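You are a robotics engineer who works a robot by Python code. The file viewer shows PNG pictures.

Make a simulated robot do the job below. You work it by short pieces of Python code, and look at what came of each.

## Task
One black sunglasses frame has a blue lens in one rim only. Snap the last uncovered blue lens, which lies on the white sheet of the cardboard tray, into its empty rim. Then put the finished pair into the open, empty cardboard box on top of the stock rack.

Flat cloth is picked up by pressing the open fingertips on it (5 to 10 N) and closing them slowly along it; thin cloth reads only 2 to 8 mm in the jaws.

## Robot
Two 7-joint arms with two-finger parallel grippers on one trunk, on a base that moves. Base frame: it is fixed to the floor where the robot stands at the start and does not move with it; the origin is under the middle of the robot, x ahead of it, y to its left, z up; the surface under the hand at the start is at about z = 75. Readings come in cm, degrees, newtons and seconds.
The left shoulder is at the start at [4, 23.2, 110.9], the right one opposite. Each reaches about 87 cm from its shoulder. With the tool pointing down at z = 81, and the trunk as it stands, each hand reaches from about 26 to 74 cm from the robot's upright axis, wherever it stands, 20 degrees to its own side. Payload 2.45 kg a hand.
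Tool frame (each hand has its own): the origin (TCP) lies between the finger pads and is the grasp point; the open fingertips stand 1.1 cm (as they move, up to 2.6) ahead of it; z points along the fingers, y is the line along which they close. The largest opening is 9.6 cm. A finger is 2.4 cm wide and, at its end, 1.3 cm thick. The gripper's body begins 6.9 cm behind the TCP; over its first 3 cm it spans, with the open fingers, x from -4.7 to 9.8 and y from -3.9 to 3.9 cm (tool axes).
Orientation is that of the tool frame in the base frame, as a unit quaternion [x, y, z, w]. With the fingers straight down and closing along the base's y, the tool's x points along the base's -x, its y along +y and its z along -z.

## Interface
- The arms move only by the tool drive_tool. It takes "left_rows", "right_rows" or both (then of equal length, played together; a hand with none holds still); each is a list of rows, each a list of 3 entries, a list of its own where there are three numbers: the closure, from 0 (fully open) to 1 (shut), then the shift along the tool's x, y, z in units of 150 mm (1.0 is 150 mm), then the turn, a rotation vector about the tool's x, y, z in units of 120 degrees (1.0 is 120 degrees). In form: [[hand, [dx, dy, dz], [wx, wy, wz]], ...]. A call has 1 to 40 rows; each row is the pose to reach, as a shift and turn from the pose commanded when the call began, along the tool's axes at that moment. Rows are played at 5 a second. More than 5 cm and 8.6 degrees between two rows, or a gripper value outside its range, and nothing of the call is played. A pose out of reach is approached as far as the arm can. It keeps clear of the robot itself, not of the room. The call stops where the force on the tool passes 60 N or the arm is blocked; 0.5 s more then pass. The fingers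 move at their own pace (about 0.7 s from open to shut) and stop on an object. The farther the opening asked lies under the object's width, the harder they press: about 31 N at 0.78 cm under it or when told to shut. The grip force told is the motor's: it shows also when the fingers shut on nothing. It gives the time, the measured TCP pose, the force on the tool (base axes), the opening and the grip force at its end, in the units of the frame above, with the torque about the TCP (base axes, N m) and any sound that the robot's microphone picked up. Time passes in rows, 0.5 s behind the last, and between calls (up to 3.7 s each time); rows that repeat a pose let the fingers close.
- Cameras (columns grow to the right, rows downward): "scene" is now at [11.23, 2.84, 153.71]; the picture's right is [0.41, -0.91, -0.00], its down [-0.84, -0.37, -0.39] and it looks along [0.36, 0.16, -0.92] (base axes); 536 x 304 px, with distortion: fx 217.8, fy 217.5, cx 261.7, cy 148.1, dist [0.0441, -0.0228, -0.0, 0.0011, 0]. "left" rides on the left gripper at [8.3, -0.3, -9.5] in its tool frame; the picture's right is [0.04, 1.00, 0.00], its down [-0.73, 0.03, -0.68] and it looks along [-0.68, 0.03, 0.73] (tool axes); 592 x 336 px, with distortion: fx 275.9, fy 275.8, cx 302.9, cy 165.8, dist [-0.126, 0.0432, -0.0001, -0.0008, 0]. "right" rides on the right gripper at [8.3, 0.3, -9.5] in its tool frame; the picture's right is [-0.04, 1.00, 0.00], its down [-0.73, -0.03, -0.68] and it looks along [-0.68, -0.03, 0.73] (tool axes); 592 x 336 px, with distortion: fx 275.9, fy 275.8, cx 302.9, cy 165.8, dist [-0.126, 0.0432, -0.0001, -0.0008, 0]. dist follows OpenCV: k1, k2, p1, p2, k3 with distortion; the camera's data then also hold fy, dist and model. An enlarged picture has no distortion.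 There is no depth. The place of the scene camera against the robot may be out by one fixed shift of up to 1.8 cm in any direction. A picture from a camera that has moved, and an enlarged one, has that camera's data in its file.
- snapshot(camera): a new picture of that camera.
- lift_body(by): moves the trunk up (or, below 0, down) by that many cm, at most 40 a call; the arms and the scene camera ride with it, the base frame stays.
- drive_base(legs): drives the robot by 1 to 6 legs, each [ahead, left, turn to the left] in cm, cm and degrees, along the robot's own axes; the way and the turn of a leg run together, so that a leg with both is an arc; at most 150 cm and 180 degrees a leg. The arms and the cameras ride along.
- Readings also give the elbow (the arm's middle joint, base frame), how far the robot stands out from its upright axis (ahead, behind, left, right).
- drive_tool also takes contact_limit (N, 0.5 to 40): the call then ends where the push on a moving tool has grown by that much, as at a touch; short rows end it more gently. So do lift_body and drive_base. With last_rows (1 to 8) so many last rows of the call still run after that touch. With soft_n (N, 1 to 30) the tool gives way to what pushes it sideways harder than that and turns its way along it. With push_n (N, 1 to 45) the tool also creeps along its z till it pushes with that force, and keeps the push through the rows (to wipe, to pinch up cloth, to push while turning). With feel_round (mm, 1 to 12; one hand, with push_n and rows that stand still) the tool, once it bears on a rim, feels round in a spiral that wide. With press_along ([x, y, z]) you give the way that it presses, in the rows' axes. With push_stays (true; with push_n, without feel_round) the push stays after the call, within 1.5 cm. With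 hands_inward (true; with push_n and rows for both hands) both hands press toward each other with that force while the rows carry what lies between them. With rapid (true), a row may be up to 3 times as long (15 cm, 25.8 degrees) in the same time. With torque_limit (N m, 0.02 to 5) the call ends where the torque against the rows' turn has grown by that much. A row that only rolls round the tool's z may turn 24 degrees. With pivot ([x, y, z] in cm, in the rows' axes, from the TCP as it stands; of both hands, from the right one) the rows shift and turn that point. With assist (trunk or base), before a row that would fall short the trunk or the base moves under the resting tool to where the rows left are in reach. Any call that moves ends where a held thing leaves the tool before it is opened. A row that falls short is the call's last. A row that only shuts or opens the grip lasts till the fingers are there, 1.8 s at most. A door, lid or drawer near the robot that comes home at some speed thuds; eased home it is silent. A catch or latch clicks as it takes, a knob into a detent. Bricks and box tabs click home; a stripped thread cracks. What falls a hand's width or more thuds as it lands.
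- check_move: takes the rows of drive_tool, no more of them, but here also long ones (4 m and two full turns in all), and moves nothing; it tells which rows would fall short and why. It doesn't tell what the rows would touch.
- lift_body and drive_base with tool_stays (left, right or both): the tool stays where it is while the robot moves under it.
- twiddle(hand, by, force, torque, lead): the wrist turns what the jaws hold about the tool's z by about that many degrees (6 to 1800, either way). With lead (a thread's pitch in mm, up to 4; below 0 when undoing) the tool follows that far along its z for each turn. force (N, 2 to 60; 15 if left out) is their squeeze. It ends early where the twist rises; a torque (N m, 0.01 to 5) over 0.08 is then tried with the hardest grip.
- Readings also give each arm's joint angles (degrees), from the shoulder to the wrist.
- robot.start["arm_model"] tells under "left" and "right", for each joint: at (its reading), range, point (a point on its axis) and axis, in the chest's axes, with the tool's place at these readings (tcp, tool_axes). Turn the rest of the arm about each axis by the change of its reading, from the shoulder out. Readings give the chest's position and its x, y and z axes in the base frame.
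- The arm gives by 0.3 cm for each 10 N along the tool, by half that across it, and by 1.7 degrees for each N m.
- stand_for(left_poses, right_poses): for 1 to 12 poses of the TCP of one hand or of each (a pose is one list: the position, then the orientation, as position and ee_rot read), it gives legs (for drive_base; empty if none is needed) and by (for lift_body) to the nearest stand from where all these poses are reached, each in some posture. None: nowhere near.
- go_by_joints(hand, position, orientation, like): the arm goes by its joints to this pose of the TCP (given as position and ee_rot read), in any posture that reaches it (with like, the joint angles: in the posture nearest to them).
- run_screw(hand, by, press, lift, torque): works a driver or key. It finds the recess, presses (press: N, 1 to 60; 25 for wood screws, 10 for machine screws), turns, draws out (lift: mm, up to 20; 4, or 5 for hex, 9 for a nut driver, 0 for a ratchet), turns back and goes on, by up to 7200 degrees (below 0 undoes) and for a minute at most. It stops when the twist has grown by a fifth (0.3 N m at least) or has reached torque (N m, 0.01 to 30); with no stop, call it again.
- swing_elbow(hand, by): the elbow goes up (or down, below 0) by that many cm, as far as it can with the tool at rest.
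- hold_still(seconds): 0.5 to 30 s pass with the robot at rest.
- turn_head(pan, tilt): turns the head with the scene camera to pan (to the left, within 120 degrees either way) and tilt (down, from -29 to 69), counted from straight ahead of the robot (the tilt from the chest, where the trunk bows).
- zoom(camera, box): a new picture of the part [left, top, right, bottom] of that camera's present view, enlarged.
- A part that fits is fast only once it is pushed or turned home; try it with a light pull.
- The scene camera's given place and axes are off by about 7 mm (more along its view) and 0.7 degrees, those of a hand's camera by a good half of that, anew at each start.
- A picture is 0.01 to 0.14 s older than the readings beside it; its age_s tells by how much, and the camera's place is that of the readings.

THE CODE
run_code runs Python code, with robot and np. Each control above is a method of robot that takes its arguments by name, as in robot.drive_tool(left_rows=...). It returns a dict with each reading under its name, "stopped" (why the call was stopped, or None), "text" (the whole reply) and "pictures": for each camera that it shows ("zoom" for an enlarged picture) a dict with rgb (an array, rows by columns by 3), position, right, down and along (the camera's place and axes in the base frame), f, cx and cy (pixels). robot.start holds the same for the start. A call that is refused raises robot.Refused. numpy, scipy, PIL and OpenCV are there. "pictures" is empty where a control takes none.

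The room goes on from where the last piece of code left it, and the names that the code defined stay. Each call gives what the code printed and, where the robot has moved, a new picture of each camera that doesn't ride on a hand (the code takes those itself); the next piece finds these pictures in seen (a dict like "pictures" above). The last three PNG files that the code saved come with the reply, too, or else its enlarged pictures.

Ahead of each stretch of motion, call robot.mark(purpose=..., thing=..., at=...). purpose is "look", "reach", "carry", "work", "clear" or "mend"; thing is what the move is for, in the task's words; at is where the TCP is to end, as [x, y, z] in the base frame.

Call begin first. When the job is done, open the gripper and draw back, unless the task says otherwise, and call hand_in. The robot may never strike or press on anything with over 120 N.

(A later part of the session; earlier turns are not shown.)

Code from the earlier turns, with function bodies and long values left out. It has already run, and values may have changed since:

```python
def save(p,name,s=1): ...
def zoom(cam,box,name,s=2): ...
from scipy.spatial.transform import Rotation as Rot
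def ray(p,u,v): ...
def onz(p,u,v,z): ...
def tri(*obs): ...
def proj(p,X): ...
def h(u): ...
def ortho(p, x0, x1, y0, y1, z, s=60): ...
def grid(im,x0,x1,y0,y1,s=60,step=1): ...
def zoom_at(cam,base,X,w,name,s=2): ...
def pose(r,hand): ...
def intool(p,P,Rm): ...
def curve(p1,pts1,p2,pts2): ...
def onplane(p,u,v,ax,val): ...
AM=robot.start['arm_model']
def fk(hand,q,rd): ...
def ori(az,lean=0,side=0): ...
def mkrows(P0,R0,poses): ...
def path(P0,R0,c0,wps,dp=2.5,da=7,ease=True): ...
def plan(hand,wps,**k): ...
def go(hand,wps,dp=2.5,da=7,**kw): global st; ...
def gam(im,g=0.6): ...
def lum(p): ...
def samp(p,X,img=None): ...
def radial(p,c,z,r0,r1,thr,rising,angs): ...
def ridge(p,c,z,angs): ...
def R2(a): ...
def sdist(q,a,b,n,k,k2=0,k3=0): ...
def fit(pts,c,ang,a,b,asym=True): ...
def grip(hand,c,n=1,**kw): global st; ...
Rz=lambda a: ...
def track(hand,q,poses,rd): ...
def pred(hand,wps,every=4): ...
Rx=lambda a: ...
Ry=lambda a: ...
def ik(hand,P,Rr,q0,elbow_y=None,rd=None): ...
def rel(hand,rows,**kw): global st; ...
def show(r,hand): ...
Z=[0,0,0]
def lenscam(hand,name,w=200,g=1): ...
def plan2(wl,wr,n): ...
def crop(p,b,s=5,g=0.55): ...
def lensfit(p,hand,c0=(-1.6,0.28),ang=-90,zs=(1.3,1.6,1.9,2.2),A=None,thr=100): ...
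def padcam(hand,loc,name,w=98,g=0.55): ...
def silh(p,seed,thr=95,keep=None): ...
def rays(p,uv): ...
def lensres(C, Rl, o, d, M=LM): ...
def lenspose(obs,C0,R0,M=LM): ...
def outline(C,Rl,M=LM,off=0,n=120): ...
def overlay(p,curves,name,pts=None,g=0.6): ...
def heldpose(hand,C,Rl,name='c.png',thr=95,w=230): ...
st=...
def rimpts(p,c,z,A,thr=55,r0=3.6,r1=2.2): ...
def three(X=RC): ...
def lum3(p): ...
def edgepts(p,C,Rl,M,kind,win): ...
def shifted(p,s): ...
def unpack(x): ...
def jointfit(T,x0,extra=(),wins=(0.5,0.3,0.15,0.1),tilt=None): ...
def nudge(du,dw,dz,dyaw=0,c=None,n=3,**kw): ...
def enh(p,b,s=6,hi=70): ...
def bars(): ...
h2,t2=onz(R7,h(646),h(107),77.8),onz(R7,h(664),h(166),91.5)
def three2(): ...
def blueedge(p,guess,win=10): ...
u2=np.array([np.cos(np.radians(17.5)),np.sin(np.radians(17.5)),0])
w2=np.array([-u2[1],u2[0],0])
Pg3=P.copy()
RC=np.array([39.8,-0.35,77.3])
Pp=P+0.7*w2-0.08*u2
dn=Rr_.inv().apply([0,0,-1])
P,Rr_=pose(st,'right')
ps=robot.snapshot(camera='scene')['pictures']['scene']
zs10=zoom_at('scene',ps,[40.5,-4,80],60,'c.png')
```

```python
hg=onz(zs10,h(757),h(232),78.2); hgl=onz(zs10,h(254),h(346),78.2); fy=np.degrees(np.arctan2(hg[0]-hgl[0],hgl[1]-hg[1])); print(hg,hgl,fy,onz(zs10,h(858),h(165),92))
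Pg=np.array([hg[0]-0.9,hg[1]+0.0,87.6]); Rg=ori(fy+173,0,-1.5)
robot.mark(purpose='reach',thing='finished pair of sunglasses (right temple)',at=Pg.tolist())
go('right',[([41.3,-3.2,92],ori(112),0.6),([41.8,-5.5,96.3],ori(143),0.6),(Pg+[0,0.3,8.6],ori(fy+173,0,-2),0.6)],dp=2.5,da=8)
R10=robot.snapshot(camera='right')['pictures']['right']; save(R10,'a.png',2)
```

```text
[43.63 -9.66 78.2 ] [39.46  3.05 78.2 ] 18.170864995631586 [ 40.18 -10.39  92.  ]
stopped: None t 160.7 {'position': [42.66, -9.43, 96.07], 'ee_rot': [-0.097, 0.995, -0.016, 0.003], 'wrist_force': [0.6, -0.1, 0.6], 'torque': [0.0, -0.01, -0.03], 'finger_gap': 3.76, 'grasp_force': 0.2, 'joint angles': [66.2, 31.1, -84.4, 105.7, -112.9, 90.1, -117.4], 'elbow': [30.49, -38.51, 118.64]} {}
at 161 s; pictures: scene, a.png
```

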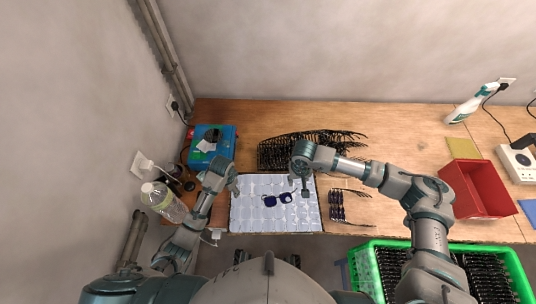

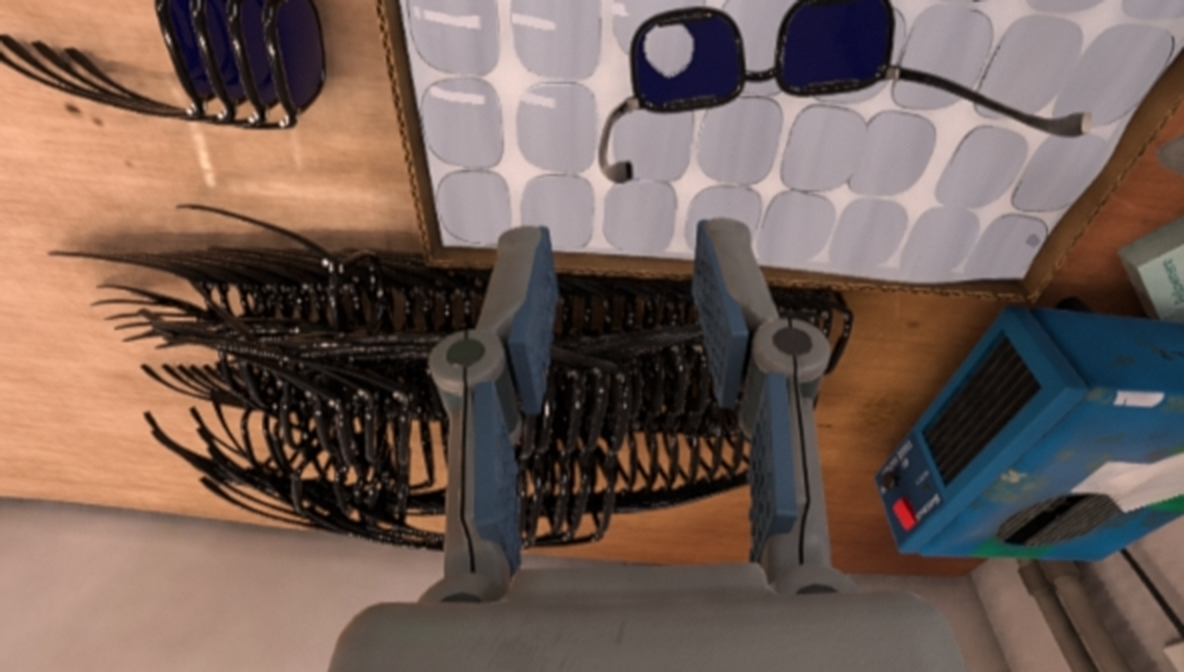

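```python
h3,t3=onz(R10,h(631),h(104),77.8),onz(R10,h(626),h(171),91.5); print(h2,t2,h3,t3)
Pg=np.array([43.3,-10.3,87.6])+0.33*(h3-h2)+0.67*(t3-t2); print(Pg,Pg3)
Rg=ori(187,0,-1.5)
robot.mark(purpose='reach',thing='finished pair of sunglasses (right temple)',at=Pg.tolist())
go('right',[(Pg+[0,0.1,5.5],Rg,0.6),(Pg,Rg,0.68)],dp=2)
R11=robot.snapshot(camera='right')['pictures']['right']; save(R11,'a.png',2)
grip('right',[0.85,1.0])
robot.mark(purpose='carry',thing='finished pair of sunglasses',at=(Pg+[0,0,2.0]).tolist())
P,Rr_=pose(st,'right'); Pg4=P.copy()
go('right',[(P+[0,0,2.2],Rr_,1)],dp=0.8)
R9=robot.snapshot(camera='right')['pictures']['right']; zr11=zoom_at('right',R9,[40.5,-3.5,79.5],260,'b.png'); overlay(zr11,[],'b.png')
pl=robot.snapshot(camera='left')['pictures']['left']; zl17=zoom_at('left',pl,[40.5,-2.5,79.8],150,'c.png'); overlay(zl17,[],'c.png')
```

```text
[44.7  -9.26 77.8 ] [41.25 -9.46 91.5 ] [44.23 -8.48 77.8 ] [41.14 -9.23 91.5 ]
[43.07 -9.89 87.6 ] [ 42.98 -10.36  87.61]
stopped: None t 162.2 {'position': [43.07, -9.86, 87.59], 'ee_rot': [-0.064, 0.998, -0.013, 0.0], 'wrist_force': [0.3, -0.5, -0.2], 'torque': [0.02, 0.01, -0.01], 'finger_gap': 3.2, 'grasp_force': 0.1, 'joint angles': [59.6, 29.3, -88.1, 96.5, -119.0, 81.6, -117.9], 'elbow': [29.25, -37.56, 115.39]} {}
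stopped: None t 163.2 {'position': [42.96, -9.85, 87.65], 'ee_rot': [-0.063, 0.998, -0.012, 0.003], 'wrist_force': [0.0, 0.5, -0.5], 'mean force': [-0.03, 0.03, -0.02], 'torque': [0.0, -0.03, -0.02], 'finger_gap': 0.32, 'grasp_force': 28.3, 'joint angles': [59.6, 29.3, -88.2, 96.8, -119.4, 81.5, -117.6], 'elbow': [29.25, -37.56, 115.39]} {}
stopped: None t 164.5 {'position': [43.12, -9.76, 89.77], 'ee_rot': [-0.063, 0.998, -0.013, 0.003], 'wrist_force': [0.1, 0.0, -0.3], 'torque': [-0.03, -0.05, 0.01], 'finger_gap': 0.27, 'grasp_force': 27.7, 'joint angles': [61.4, 30.0, -87.2, 99.3, -117.7, 83.7, -116.7], 'elbow': [29.49, -37.97, 116.31]} {}
at 164 s; pictures: scene, a.png, b.png, c.png
```

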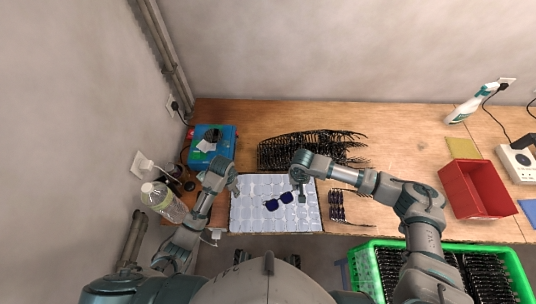

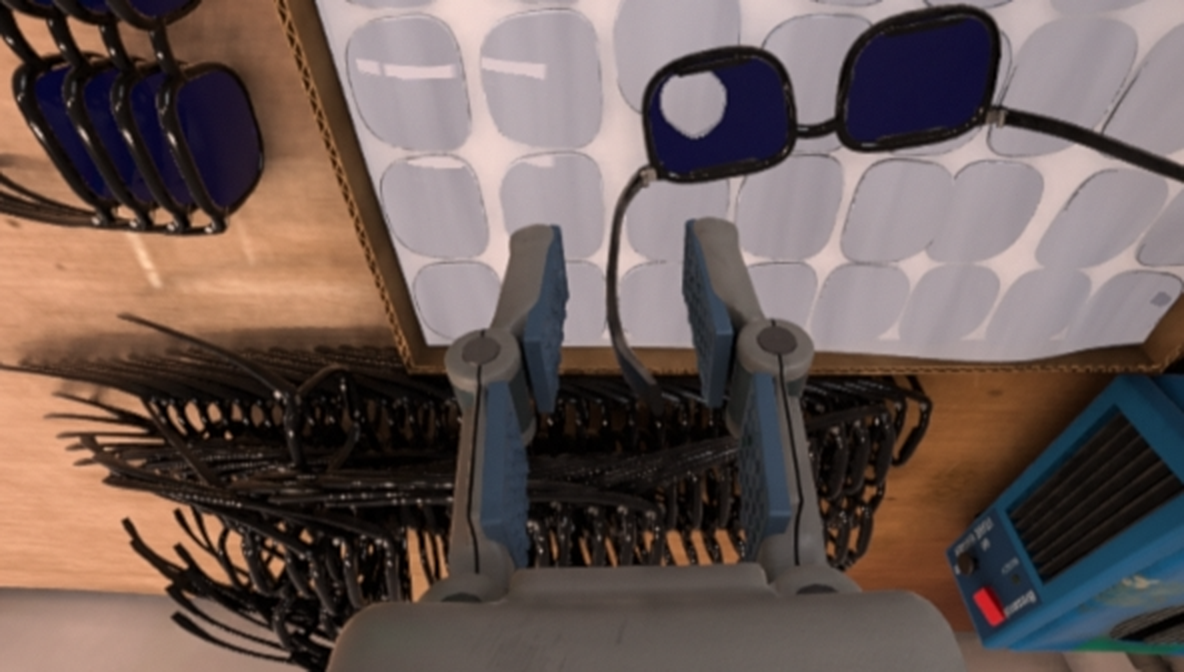

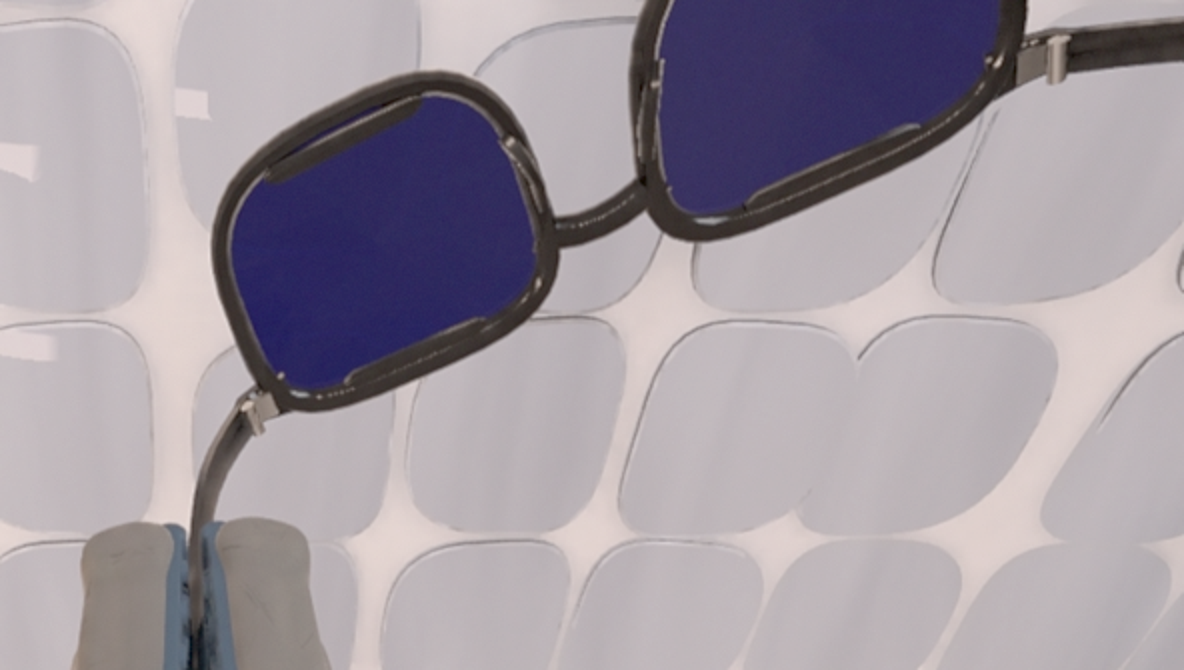

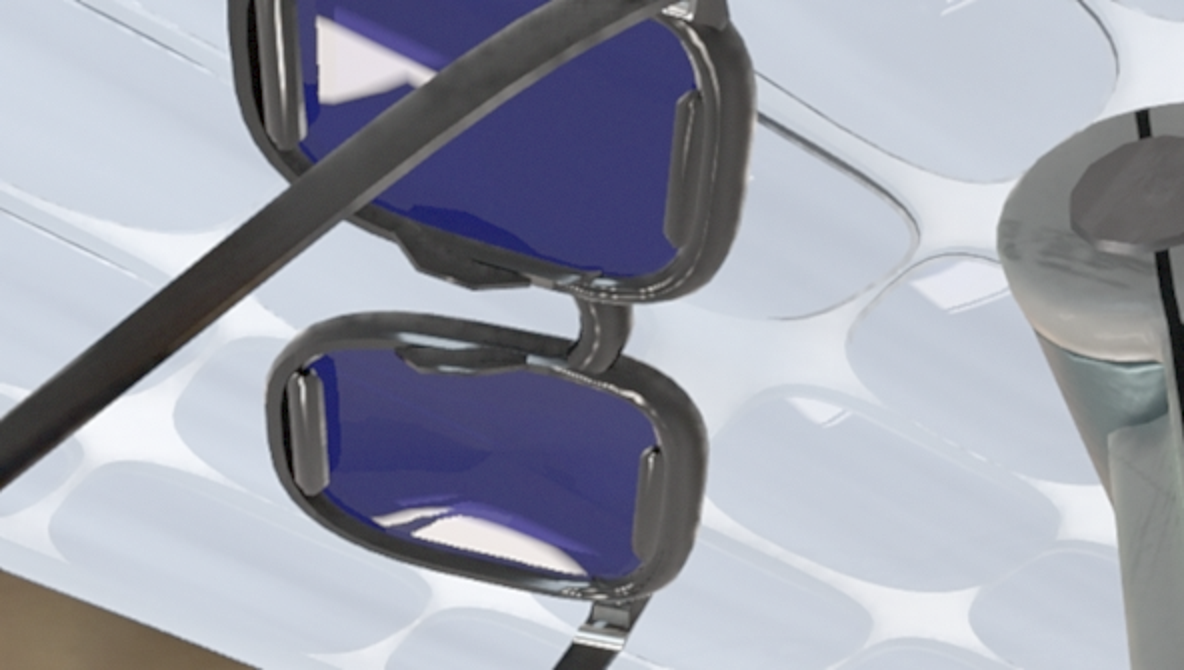

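```python
pr=robot.snapshot(camera='right')['pictures']['right']; save(pr,'a.png',2); Rhold=pr
pl=robot.snapshot(camera='left')['pictures']['left']; zl18=zoom_at('left',pl,[39,-1.5,80.5],230,'b.png'); overlay(zl18,[],'b.png')
ps=robot.snapshot(camera='scene')['pictures']['scene']; zs11=zoom_at('scene',ps,[40,-4,80],60,'c.png')
```

```text
at 164 s; pictures: a.png, b.png, c.png
```

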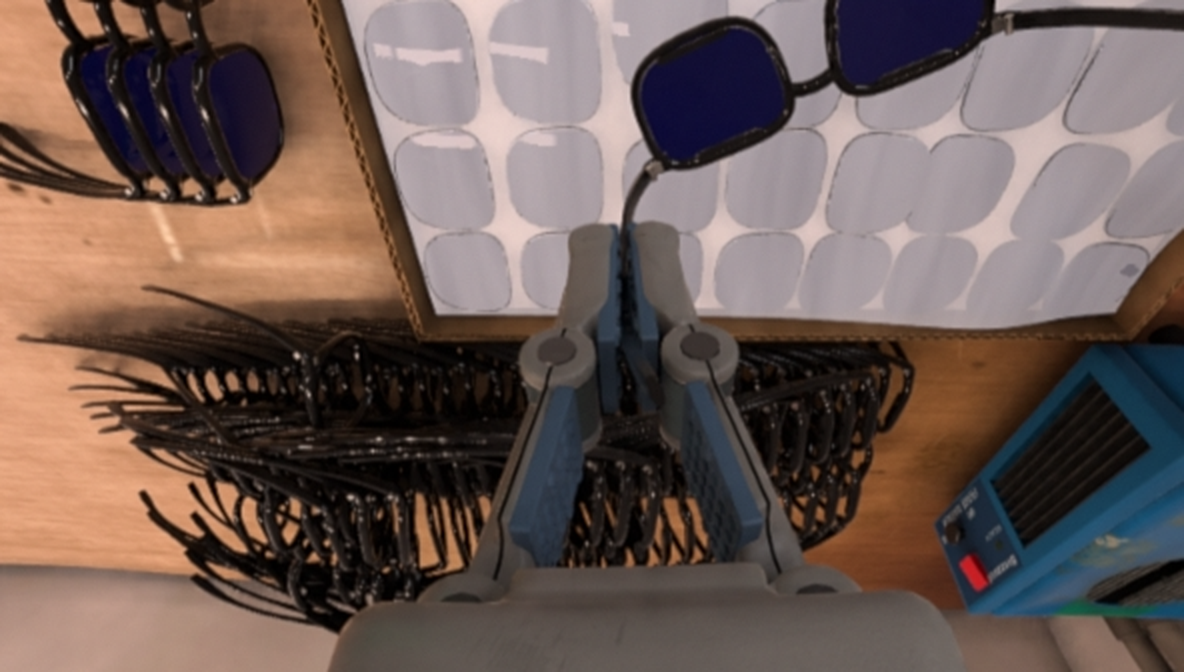

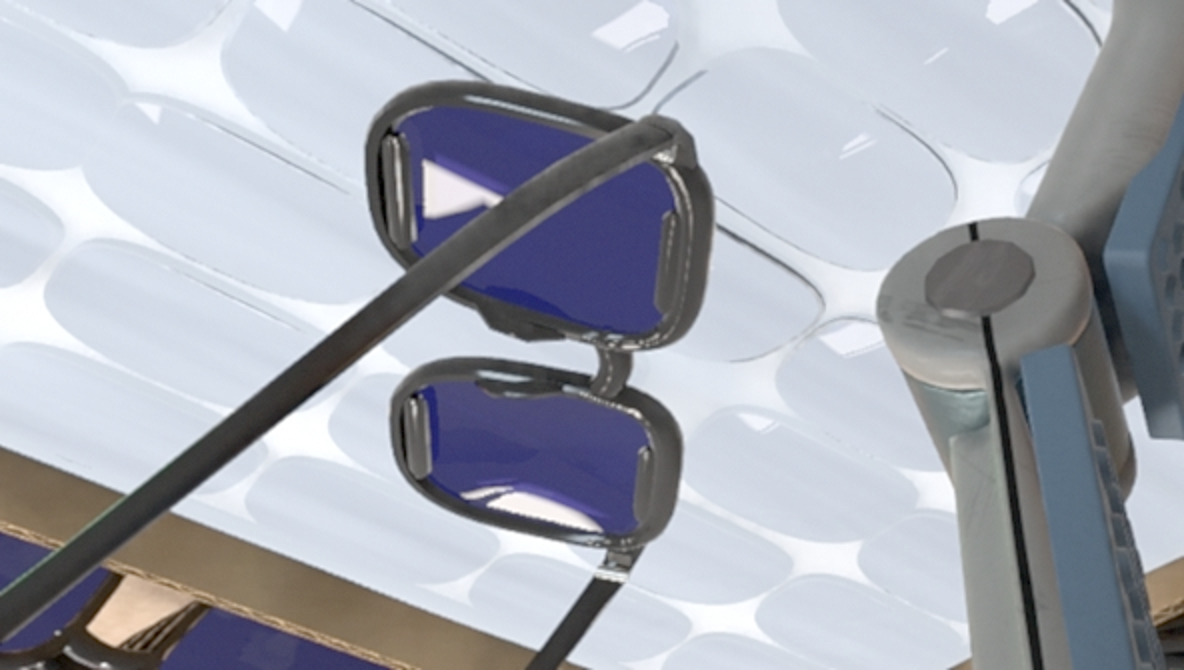

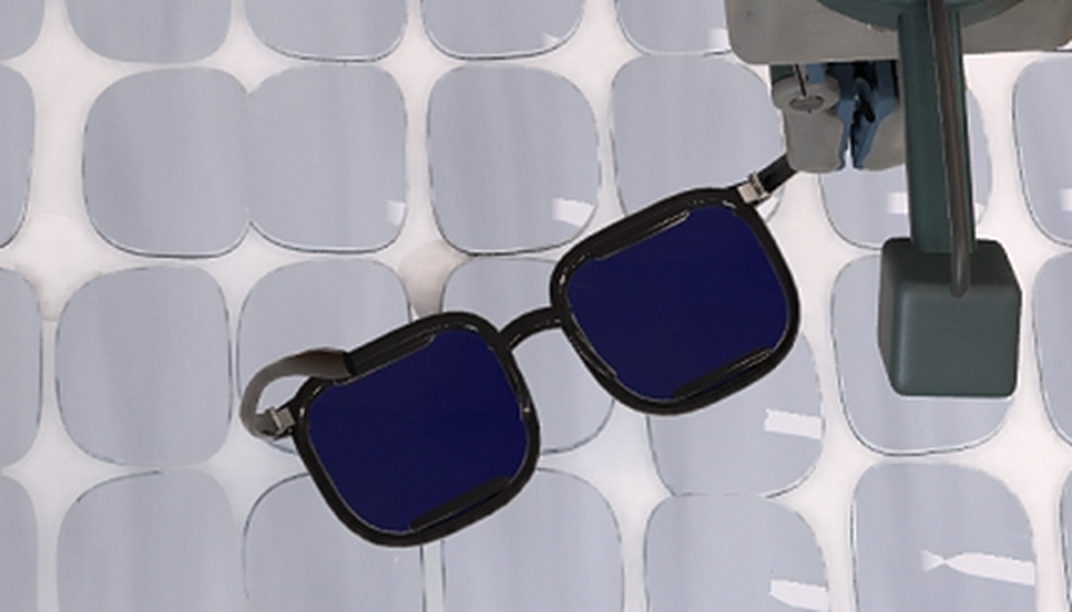

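```python
robot.mark(purpose='carry',thing='finished pair of sunglasses, to the open cardboard box on the stock rack',at=[-5,-250,104])
st=robot.lift_body(by=8.5); show(st,'right'); show(st,'left')
pr=robot.snapshot(camera='right')['pictures']['right']; save(pr,'a.png',2)
if st['right_finger_gap']>0.18 and not st['stopped']:
    st=robot.drive_base(legs=[[-56,-3,0]]); print(st['text'])
    pr=robot.snapshot(camera='right')['pictures']['right']; save(pr,'b.png',2)
    ps=robot.snapshot(camera='scene')['pictures']['scene']; save(ps,'c.png',2)
```

```text
stopped: None t 166.1 {'position': [43.13, -9.73, 98.26], 'ee_rot': [-0.064, 0.998, -0.013, 0.003], 'wrist_force': [-0.2, 0.7, 0.2], 'torque': [-0.03, -0.02, -0.01], 'finger_gap': 0.27, 'grasp_force': 28.2, 'joint angles': [65.4, 29.9, -92.8, 99.0, -114.8, 80.1, -115.1], 'elbow': [30.28, -37.86, 126.74]} {}
stopped: None t 166.1 {'position': [41.05, 17.64, 94.41], 'ee_rot': [0.299, 0.954, 0.0, -0.001], 'wrist_force': [0.0, 0.6, 0.1], 'torque': [0.02, 0.01, 0.05], 'finger_gap': 6.13, 'grasp_force': 0.0, 'joint angles': [14.3, 15.7, -24.7, 102.8, 21.1, -108.5, -6.3], 'elbow': [13.32, 31.28, 107.67]} {}
t: 169.4
left_position: [-14.22, 14.52, 94.42]
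left_ee_rot: [0.299, 0.954, -0.001, -0.001]
left_wrist_force: [-0.5, 0.0, 0.3]
left_torque: [0.01, 0.01, 0.03]
left_finger_gap: 6.13
left_grasp_force: 0.0
left_joint angles: [14.4, 15.7, -24.6, 102.7, 21.1, -108.6, -6.4]
left_elbow: [-42.46, 28.2, 107.88]
right_position: [-11.85, -12.77, 98.37]
right_ee_rot: [-0.063, 0.998, -0.013, 0.0]
right_wrist_force: [0.3, -1.0, -1.4]
right_torque: [-0.03, 0.01, -0.01]
right_finger_gap: 0.27
right_grasp_force: 27.5
right_joint angles: [65.5, 29.8, -92.7, 98.7, -114.3, 80.3, -115.5]
right_elbow: [-24.84, -40.68, 126.53]
trunk travel left (down, up): [-56.3, 0.4]
robot x, y, heading: [-55.3, -3.07, 0.0]
stands out: [48.1, 30.3, 38.3, 44.1]
chest position: [-54.67, -2.97, 139.42]
chest axes: [[1.0, 0.0, -0.0037], [0.0, 1.0, 0.0], [0.0037, 0.0, 1.0]]
head pan, tilt: [5.1, 58.1]
at 169 s; pictures: scene, a.png, b.png, c.png
```

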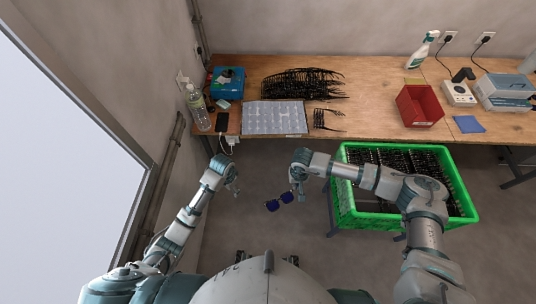

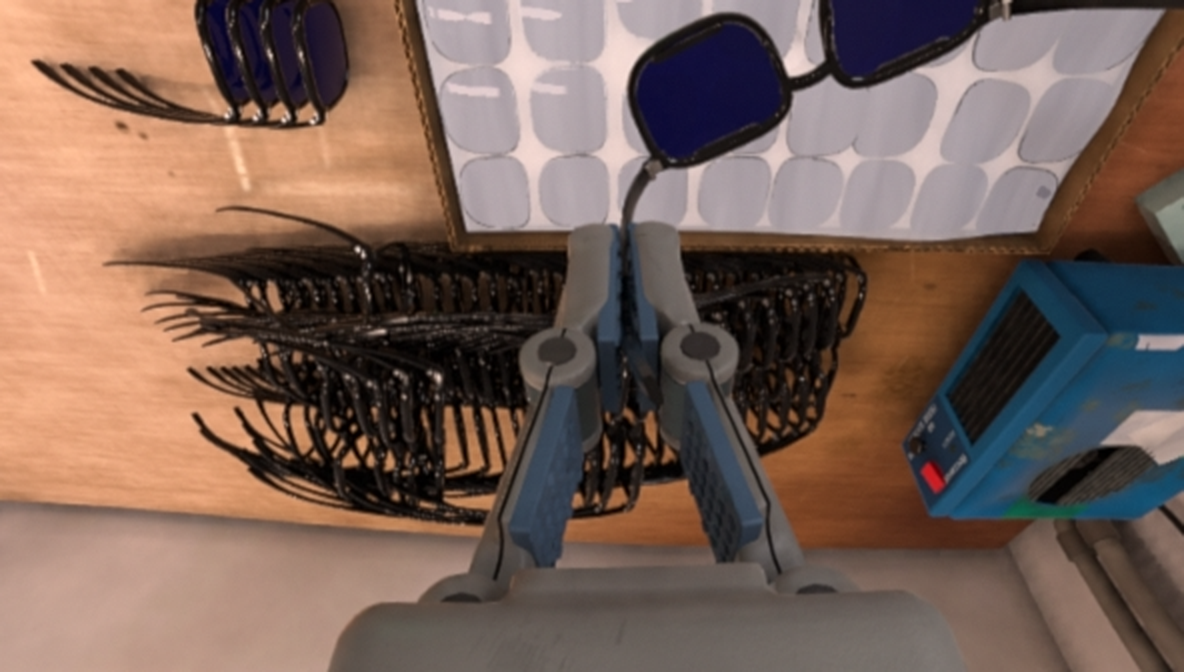

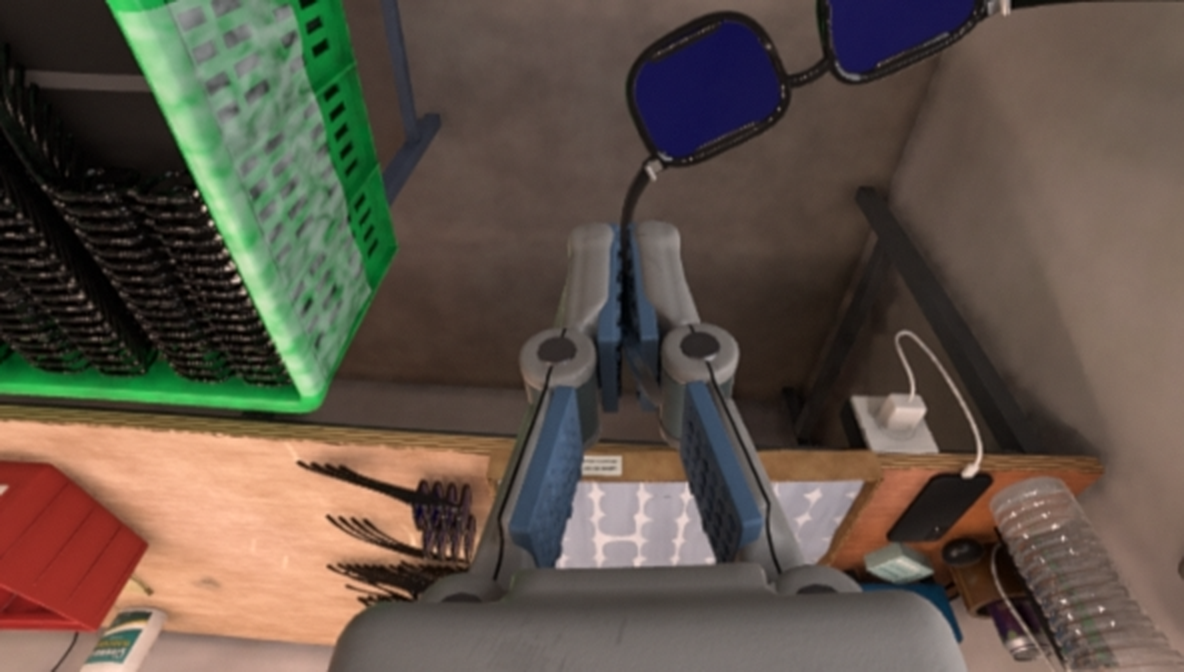

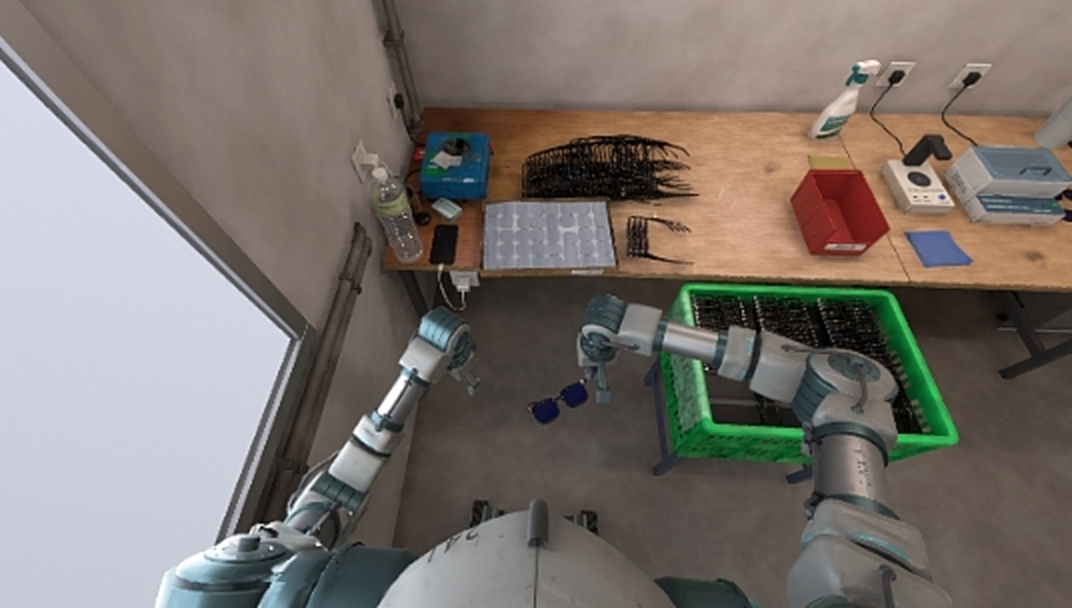

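```python
cr=onz(ps,h(707),h(432),70); cr2=onz(ps,h(957),h(443),70); ft=onz(ps,h(656),h(472),0); wl=onz(ps,h(398),h(520),0); print(cr,cr2,ft,wl)
if min(cr[0],cr2[0],ft[0])>-20 and wl[1]>38:
    st=robot.drive_base(legs=[[12,-14,-90],[112,0,0]]); print(st['text'])
    pr=robot.snapshot(camera='right')['pictures']['right']; save(pr,'b.png',2); RD1=pr
    pl=robot.snapshot(camera='left')['pictures']['left']; save(pl,'a.png',2); LD1=pl
    ps=robot.snapshot(camera='scene')['pictures']['scene']; save(ps,'c.png',2); SD1=ps
```

```text
[-14.8  -45.97  70.  ] [ -11.7 -106.9   70. ] [-11.75 -51.04   0.  ] [-37.21  45.91   0.  ]
t: 179.1
left_position: [-40.4, -171.45, 94.41]
left_ee_rot: [0.888, 0.459, 0.001, 0.0]
left_wrist_force: [-0.1, 0.1, -0.3]
left_torque: [0.01, 0.01, -0.03]
left_finger_gap: 6.13
left_grasp_force: 0.0
left_joint angles: [14.2, 15.7, -24.6, 102.9, 21.1, -108.6, -6.3]
left_elbow: [-26.38, -143.43, 107.72]
right_position: [-67.75, -173.31, 98.5]
right_ee_rot: [0.664, 0.747, -0.01, -0.009]
right_wrist_force: [0.1, 0.0, -0.3]
right_torque: [-0.01, -0.01, 0.02]
right_finger_gap: 0.27
right_grasp_force: 27.5
right_joint angles: [65.5, 29.9, -92.7, 99.0, -114.4, 80.3, -115.3]
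right_elbow: [-95.75, -160.35, 126.62]
trunk travel left (down, up): [-56.3, 0.4]
robot x, y, heading: [-57.87, -130.58, -90.5]
stands out: [47.9, 29.6, 38.4, 44.2]
chest position: [-57.48, -130.74, 139.37]
chest axes: [[-0.009, -1.0, -0.0019], [1.0, -0.009, 0.0], [0.0, -0.0019, 1.0]]
head pan, tilt: [5.1, 58.1]
at 179 s; pictures: scene, b.png, a.png, c.png
```

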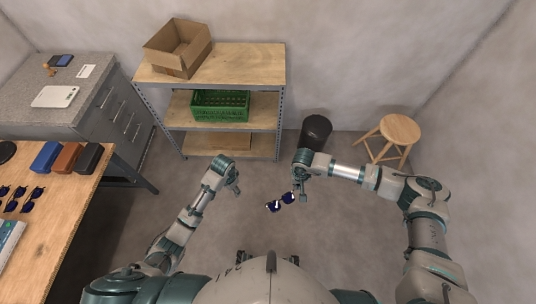

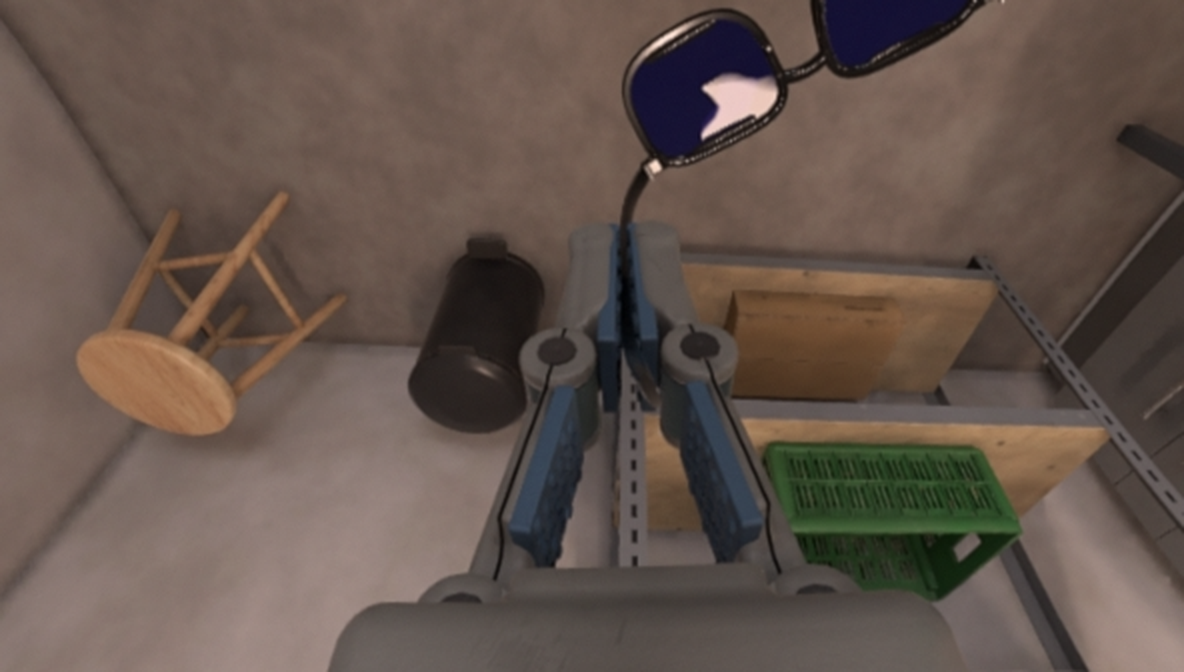

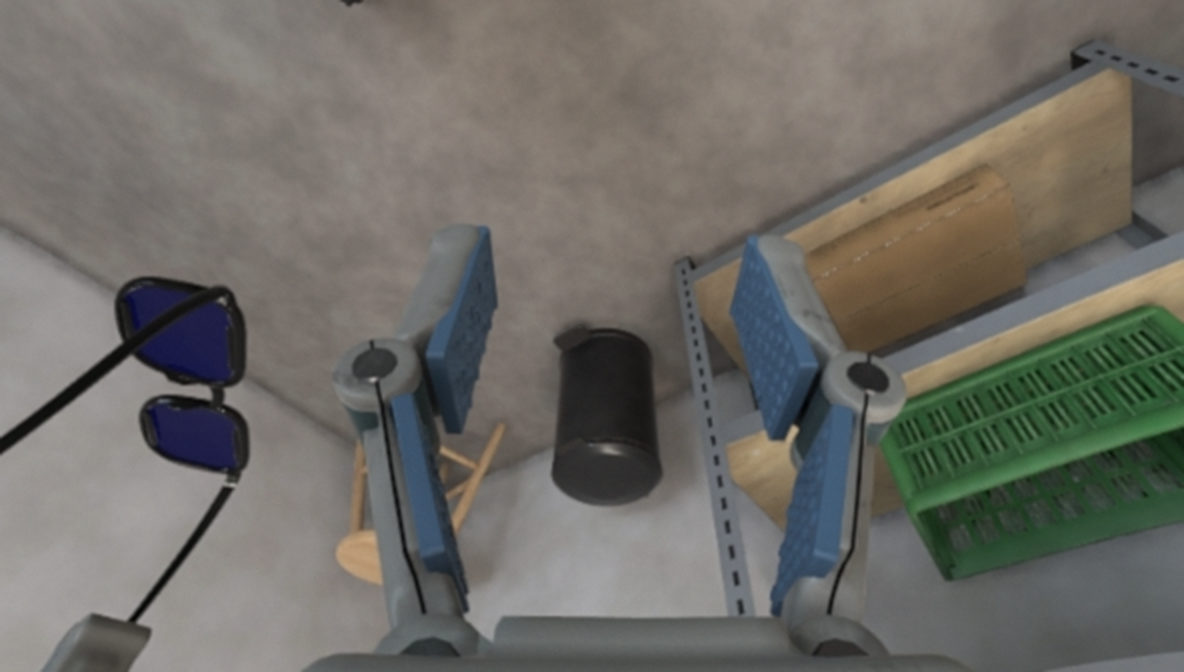

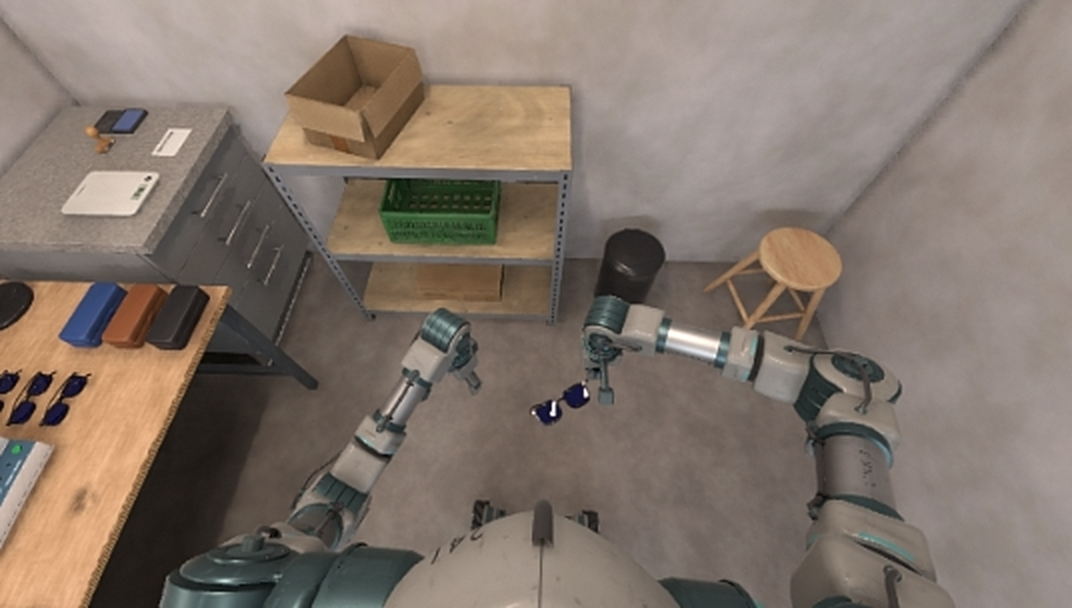

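```python
zb=zoom('scene',[115,5,265,90],'a.png')
zk=zoom('scene',[80,60,310,200],'b.png')
print(zb['rgb'].shape,zk['rgb'].shape)
for n,(u,v,z) in dict(rackL=(370,321,0),rackR=(551,324,0),benchfoot=(314,387,0),benchcorner=(229,287,75),benchedge=(130,500,75),cab=(272,345,0),cab2=(310,255,0)).items(): print(n,onz(SD1,h(u),h(v),z))
```

```text
(306, 536, 3) (306, 536, 3)
rackL [  24.25 -230.85    0.  ]
rackR [ -61.91 -236.02    0.  ]
benchfoot [  39.65 -196.86    0.  ]
benchcorner [  34.88 -200.46   75.  ]
benchedge [  32.18 -143.58   75.  ]
cab [  65.36 -215.08    0.  ]
cab2 [  65.55 -266.95    0.  ]
at 179 s; pictures: a.png, b.png
```

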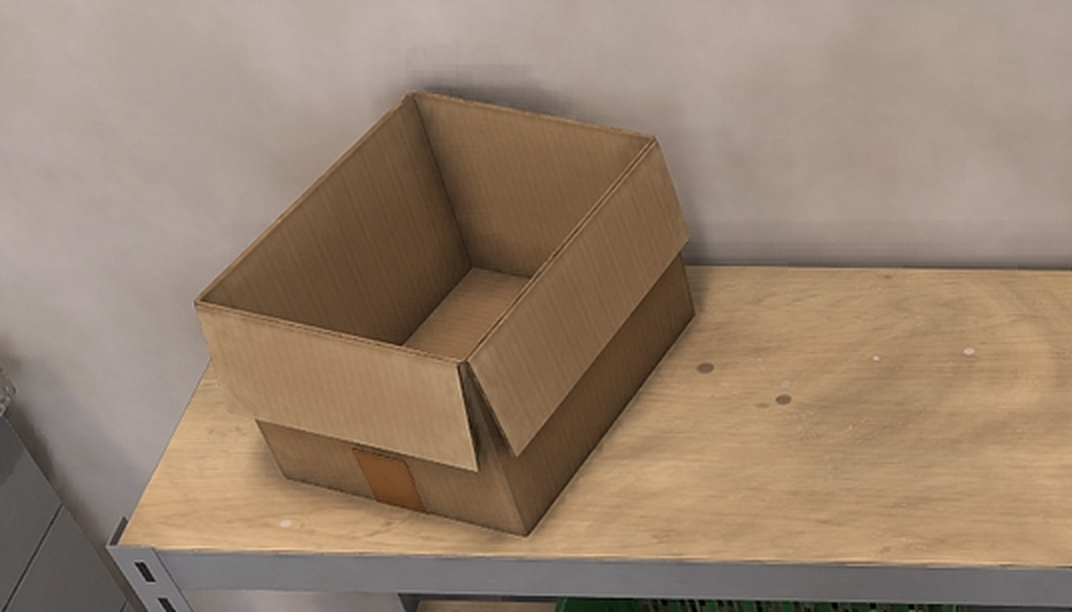

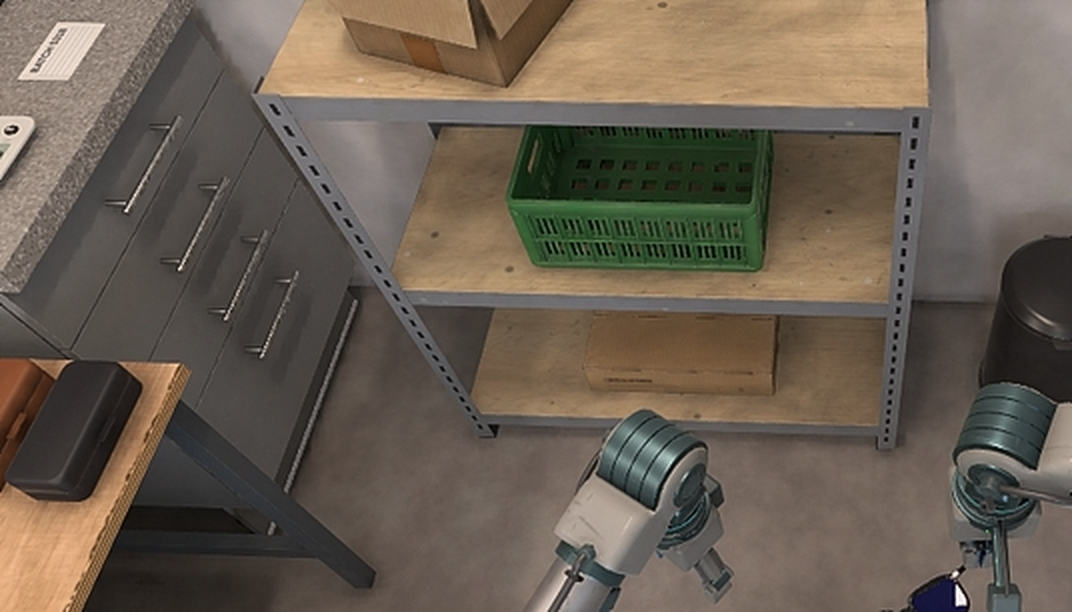

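```python
def above(p,u,v,B):
    o,d=ray(p,u,v); t=((B[:2]-o[:2])@d[:2])/(d[:2]@d[:2]); return o+t*d
fL=onz(zk,h(481),h(437),0); tL=above(zk,h(254),h(96),fL); fR=onz(zk,h(894),h(449),0); tR=above(zk,h(930),h(109),fR); print(fL,tL,fR,tR)
zt=(tL[2]+tR[2])/2
bb=[onz(zb,h(u),h(v),zt) for u,v in ((284,477),(528,535),(694,316),(472,266))]
tt=[above(zb,h(u),h(v),B) for (u,v),B in zip(((197,301),(464,360),(654,137),(413,91)),bb)]
for B,Tt in zip(bb,tt): print(B,Tt)
print([np.linalg.norm(bb[i]-bb[i-1]) for i in range(4)],np.mean(bb,0),np.degrees(np.arctan2(*(bb[2]-bb[1])[1::-1])))
print(onz(SD1,h(480),h(500),5),onz(SD1,h(590),h(510),5))
for hand in ('left','right'):
    pts,t,M=fk(hand,st[hand+'_joint angles'],st); print(pts,t)
print(AM['right']['range'])
print(robot.start['stands out'])
```

```text
[  25.51 -231.15    0.  ] [  26.4  -230.36   95.47] [ -64.25 -235.34    0.  ] [ -63.09 -235.41   95.1 ]
[  15.56 -240.25   95.29] [  15.49 -240.3   111.32]
[  -6.58 -234.92   95.29] [  -6.47 -234.86  111.4 ]
[ -14.31 -264.65   95.29] [ -14.13 -264.59  111.51]
[   7.89 -270.53   95.29] [   7.96 -270.5   111.19]
[np.float64(31.231128956870158), np.float64(22.76918229691184), np.float64(30.713550089792072), np.float64(22.96722362001583)] [   0.64 -252.59   95.29] -104.57440385348431
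[ -38.84 -157.29    5.  ] [ -79.5  -157.28    5.  ]
[[ -41.36 -132.32  139.46]
 [ -34.26 -132.38  139.46]
 [ -31.5  -134.87  129.85]
 [ -26.29 -143.43  107.81]
 [ -30.42 -153.15  108.39]
 [ -40.3  -170.99  115.32]
 [ -40.31 -171.01  109.82]] [ -40.31 -171.06   94.66]
[[ -73.64 -132.02  139.45]
 [ -80.74 -131.96  139.45]
 [ -85.94 -140.05  135.77]
 [ -95.47 -160.27  126.45]
 [ -87.14 -166.02  123.34]
 [ -67.1  -172.79  119.27]
 [ -67.23 -172.83  113.77]] [ -67.61 -172.96   98.61]
[[-66.0, 170.0], [-23.0, 147.0], [-147.0, 147.0], [2.0, 144.0], [-164.0, 164.0], [-115.0, 115.0], [-172.0, 172.0]]
[56.2, 27.6, 47.1, 44.6]
at 179 s; pictures: none, as the robot has not moved
```

```python
x_,y_,hd=st['robot x, y, heading']; Rb=Rot.from_euler('z',hd,degrees=True); B=np.array([x_,y_,0])
P,Rr_=pose(st,'right'); Pup=B+Rb.apply([50,-26,127]); Rup=Rot.from_euler('z',-125,degrees=True)*Rr_
rows=plan('right',[(Pup,Rup,1.0)],dp=2.2,da=6); ck=robot.check_move(right_rows=rows); print(len(rows),ck['text'])
pred('right',[(Pup,Rup,1.0)])
```

```text
22 every row is in reach
[ -72. -175.  106.] [  70.   37.  -85.  102. -107.   88.  -88.] [ -99. -159.  130.] 0.01
[ -77. -177.  115.] [ 75.  43. -77. 102. -99.  96. -57.] [-102. -158.  133.] 0.01
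[ -82. -180.  124.] [ 82.  46. -71.  97. -92. 104. -27.] [-104. -158.  137.] 0.01
[ -84. -180.  127.] [ 85.  47. -70.  93. -91. 107. -16.] [-104. -157.  139.] 0.0
at 179 s; pictures: scene
```

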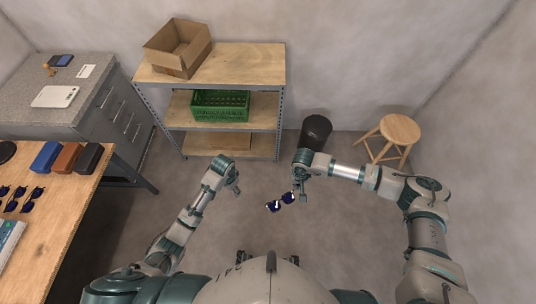

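```python
robot.mark(purpose='carry',thing='finished pair of sunglasses, into the open cardboard box',at=[-2.5,-247,106.5])
go('right',[(Pup,Rup,1.0)],dp=2.2,da=6)
pr=robot.snapshot(camera='right')['pictures']['right']; save(pr,'a.png',2); RD2=pr
if not st['stopped'] and st['right_finger_gap']>0.18 and st['right_position'][2]>126:
    st=robot.drive_base(legs=[[68.2,32.9,33.5]]); print(st['text'])
    pr=robot.snapshot(camera='right')['pictures']['right']; save(pr,'b.png',2); RD3=pr
    ps=robot.snapshot(camera='scene')['pictures']['scene']; SD3=ps; zs12=zoom_at('scene',ps,[0,-250,108],200,'c.png')
```

```text
stopped: None t 184.6 {'position': [-84.33, -180.43, 126.92], 'ee_rot': [0.971, -0.241, 0.002, -0.014], 'wrist_force': [0.3, 0.0, -0.7], 'torque': [0.03, 0.04, 0.0], 'finger_gap': 0.27, 'grasp_force': 27.6, 'joint angles': [90.6, 48.1, -77.2, 94.8, -87.1, 103.7, -15.3], 'elbow': [-104.68, -157.12, 140.56]} {}
t: 189.1
left_position: [29.57, -210.22, 94.45]
left_ee_rot: [0.716, 0.698, 0.001, -0.001]
left_wrist_force: [0.3, 0.3, 0.2]
left_torque: [0.04, 0.0, 0.01]
left_finger_gap: 6.13
left_grasp_force: 0.1
left_joint angles: [14.3, 15.7, -24.6, 102.9, 21.1, -108.6, -6.3]
left_elbow: [25.68, -179.32, 107.84]
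right_position: [-1.98, -242.07, 126.99]
right_ee_rot: [0.999, 0.049, 0.001, -0.015]
right_wrist_force: [0.8, 0.0, -0.3]
right_torque: [0.02, 0.03, 0.0]
right_finger_gap: 0.27
right_grasp_force: 27.4
right_joint angles: [90.5, 48.3, -77.1, 94.9, -87.0, 103.5, -15.1]
right_elbow: [-31.73, -233.71, 140.43]
trunk travel left (down, up): [-56.3, 0.4]
robot x, y, heading: [-7.77, -185.83, -56.6]
stands out: [57.1, 30.5, 38.2, 54.5]
chest position: [-7.39, -186.01, 139.58]
chest axes: [[0.55, -0.8352, -0.0033], [0.8352, 0.5499, 0.0012], [0.0008, -0.0034, 1.0]]
head pan, tilt: [5.1, 58.1]
at 189 s; pictures: scene, a.png, b.png, c.png
```

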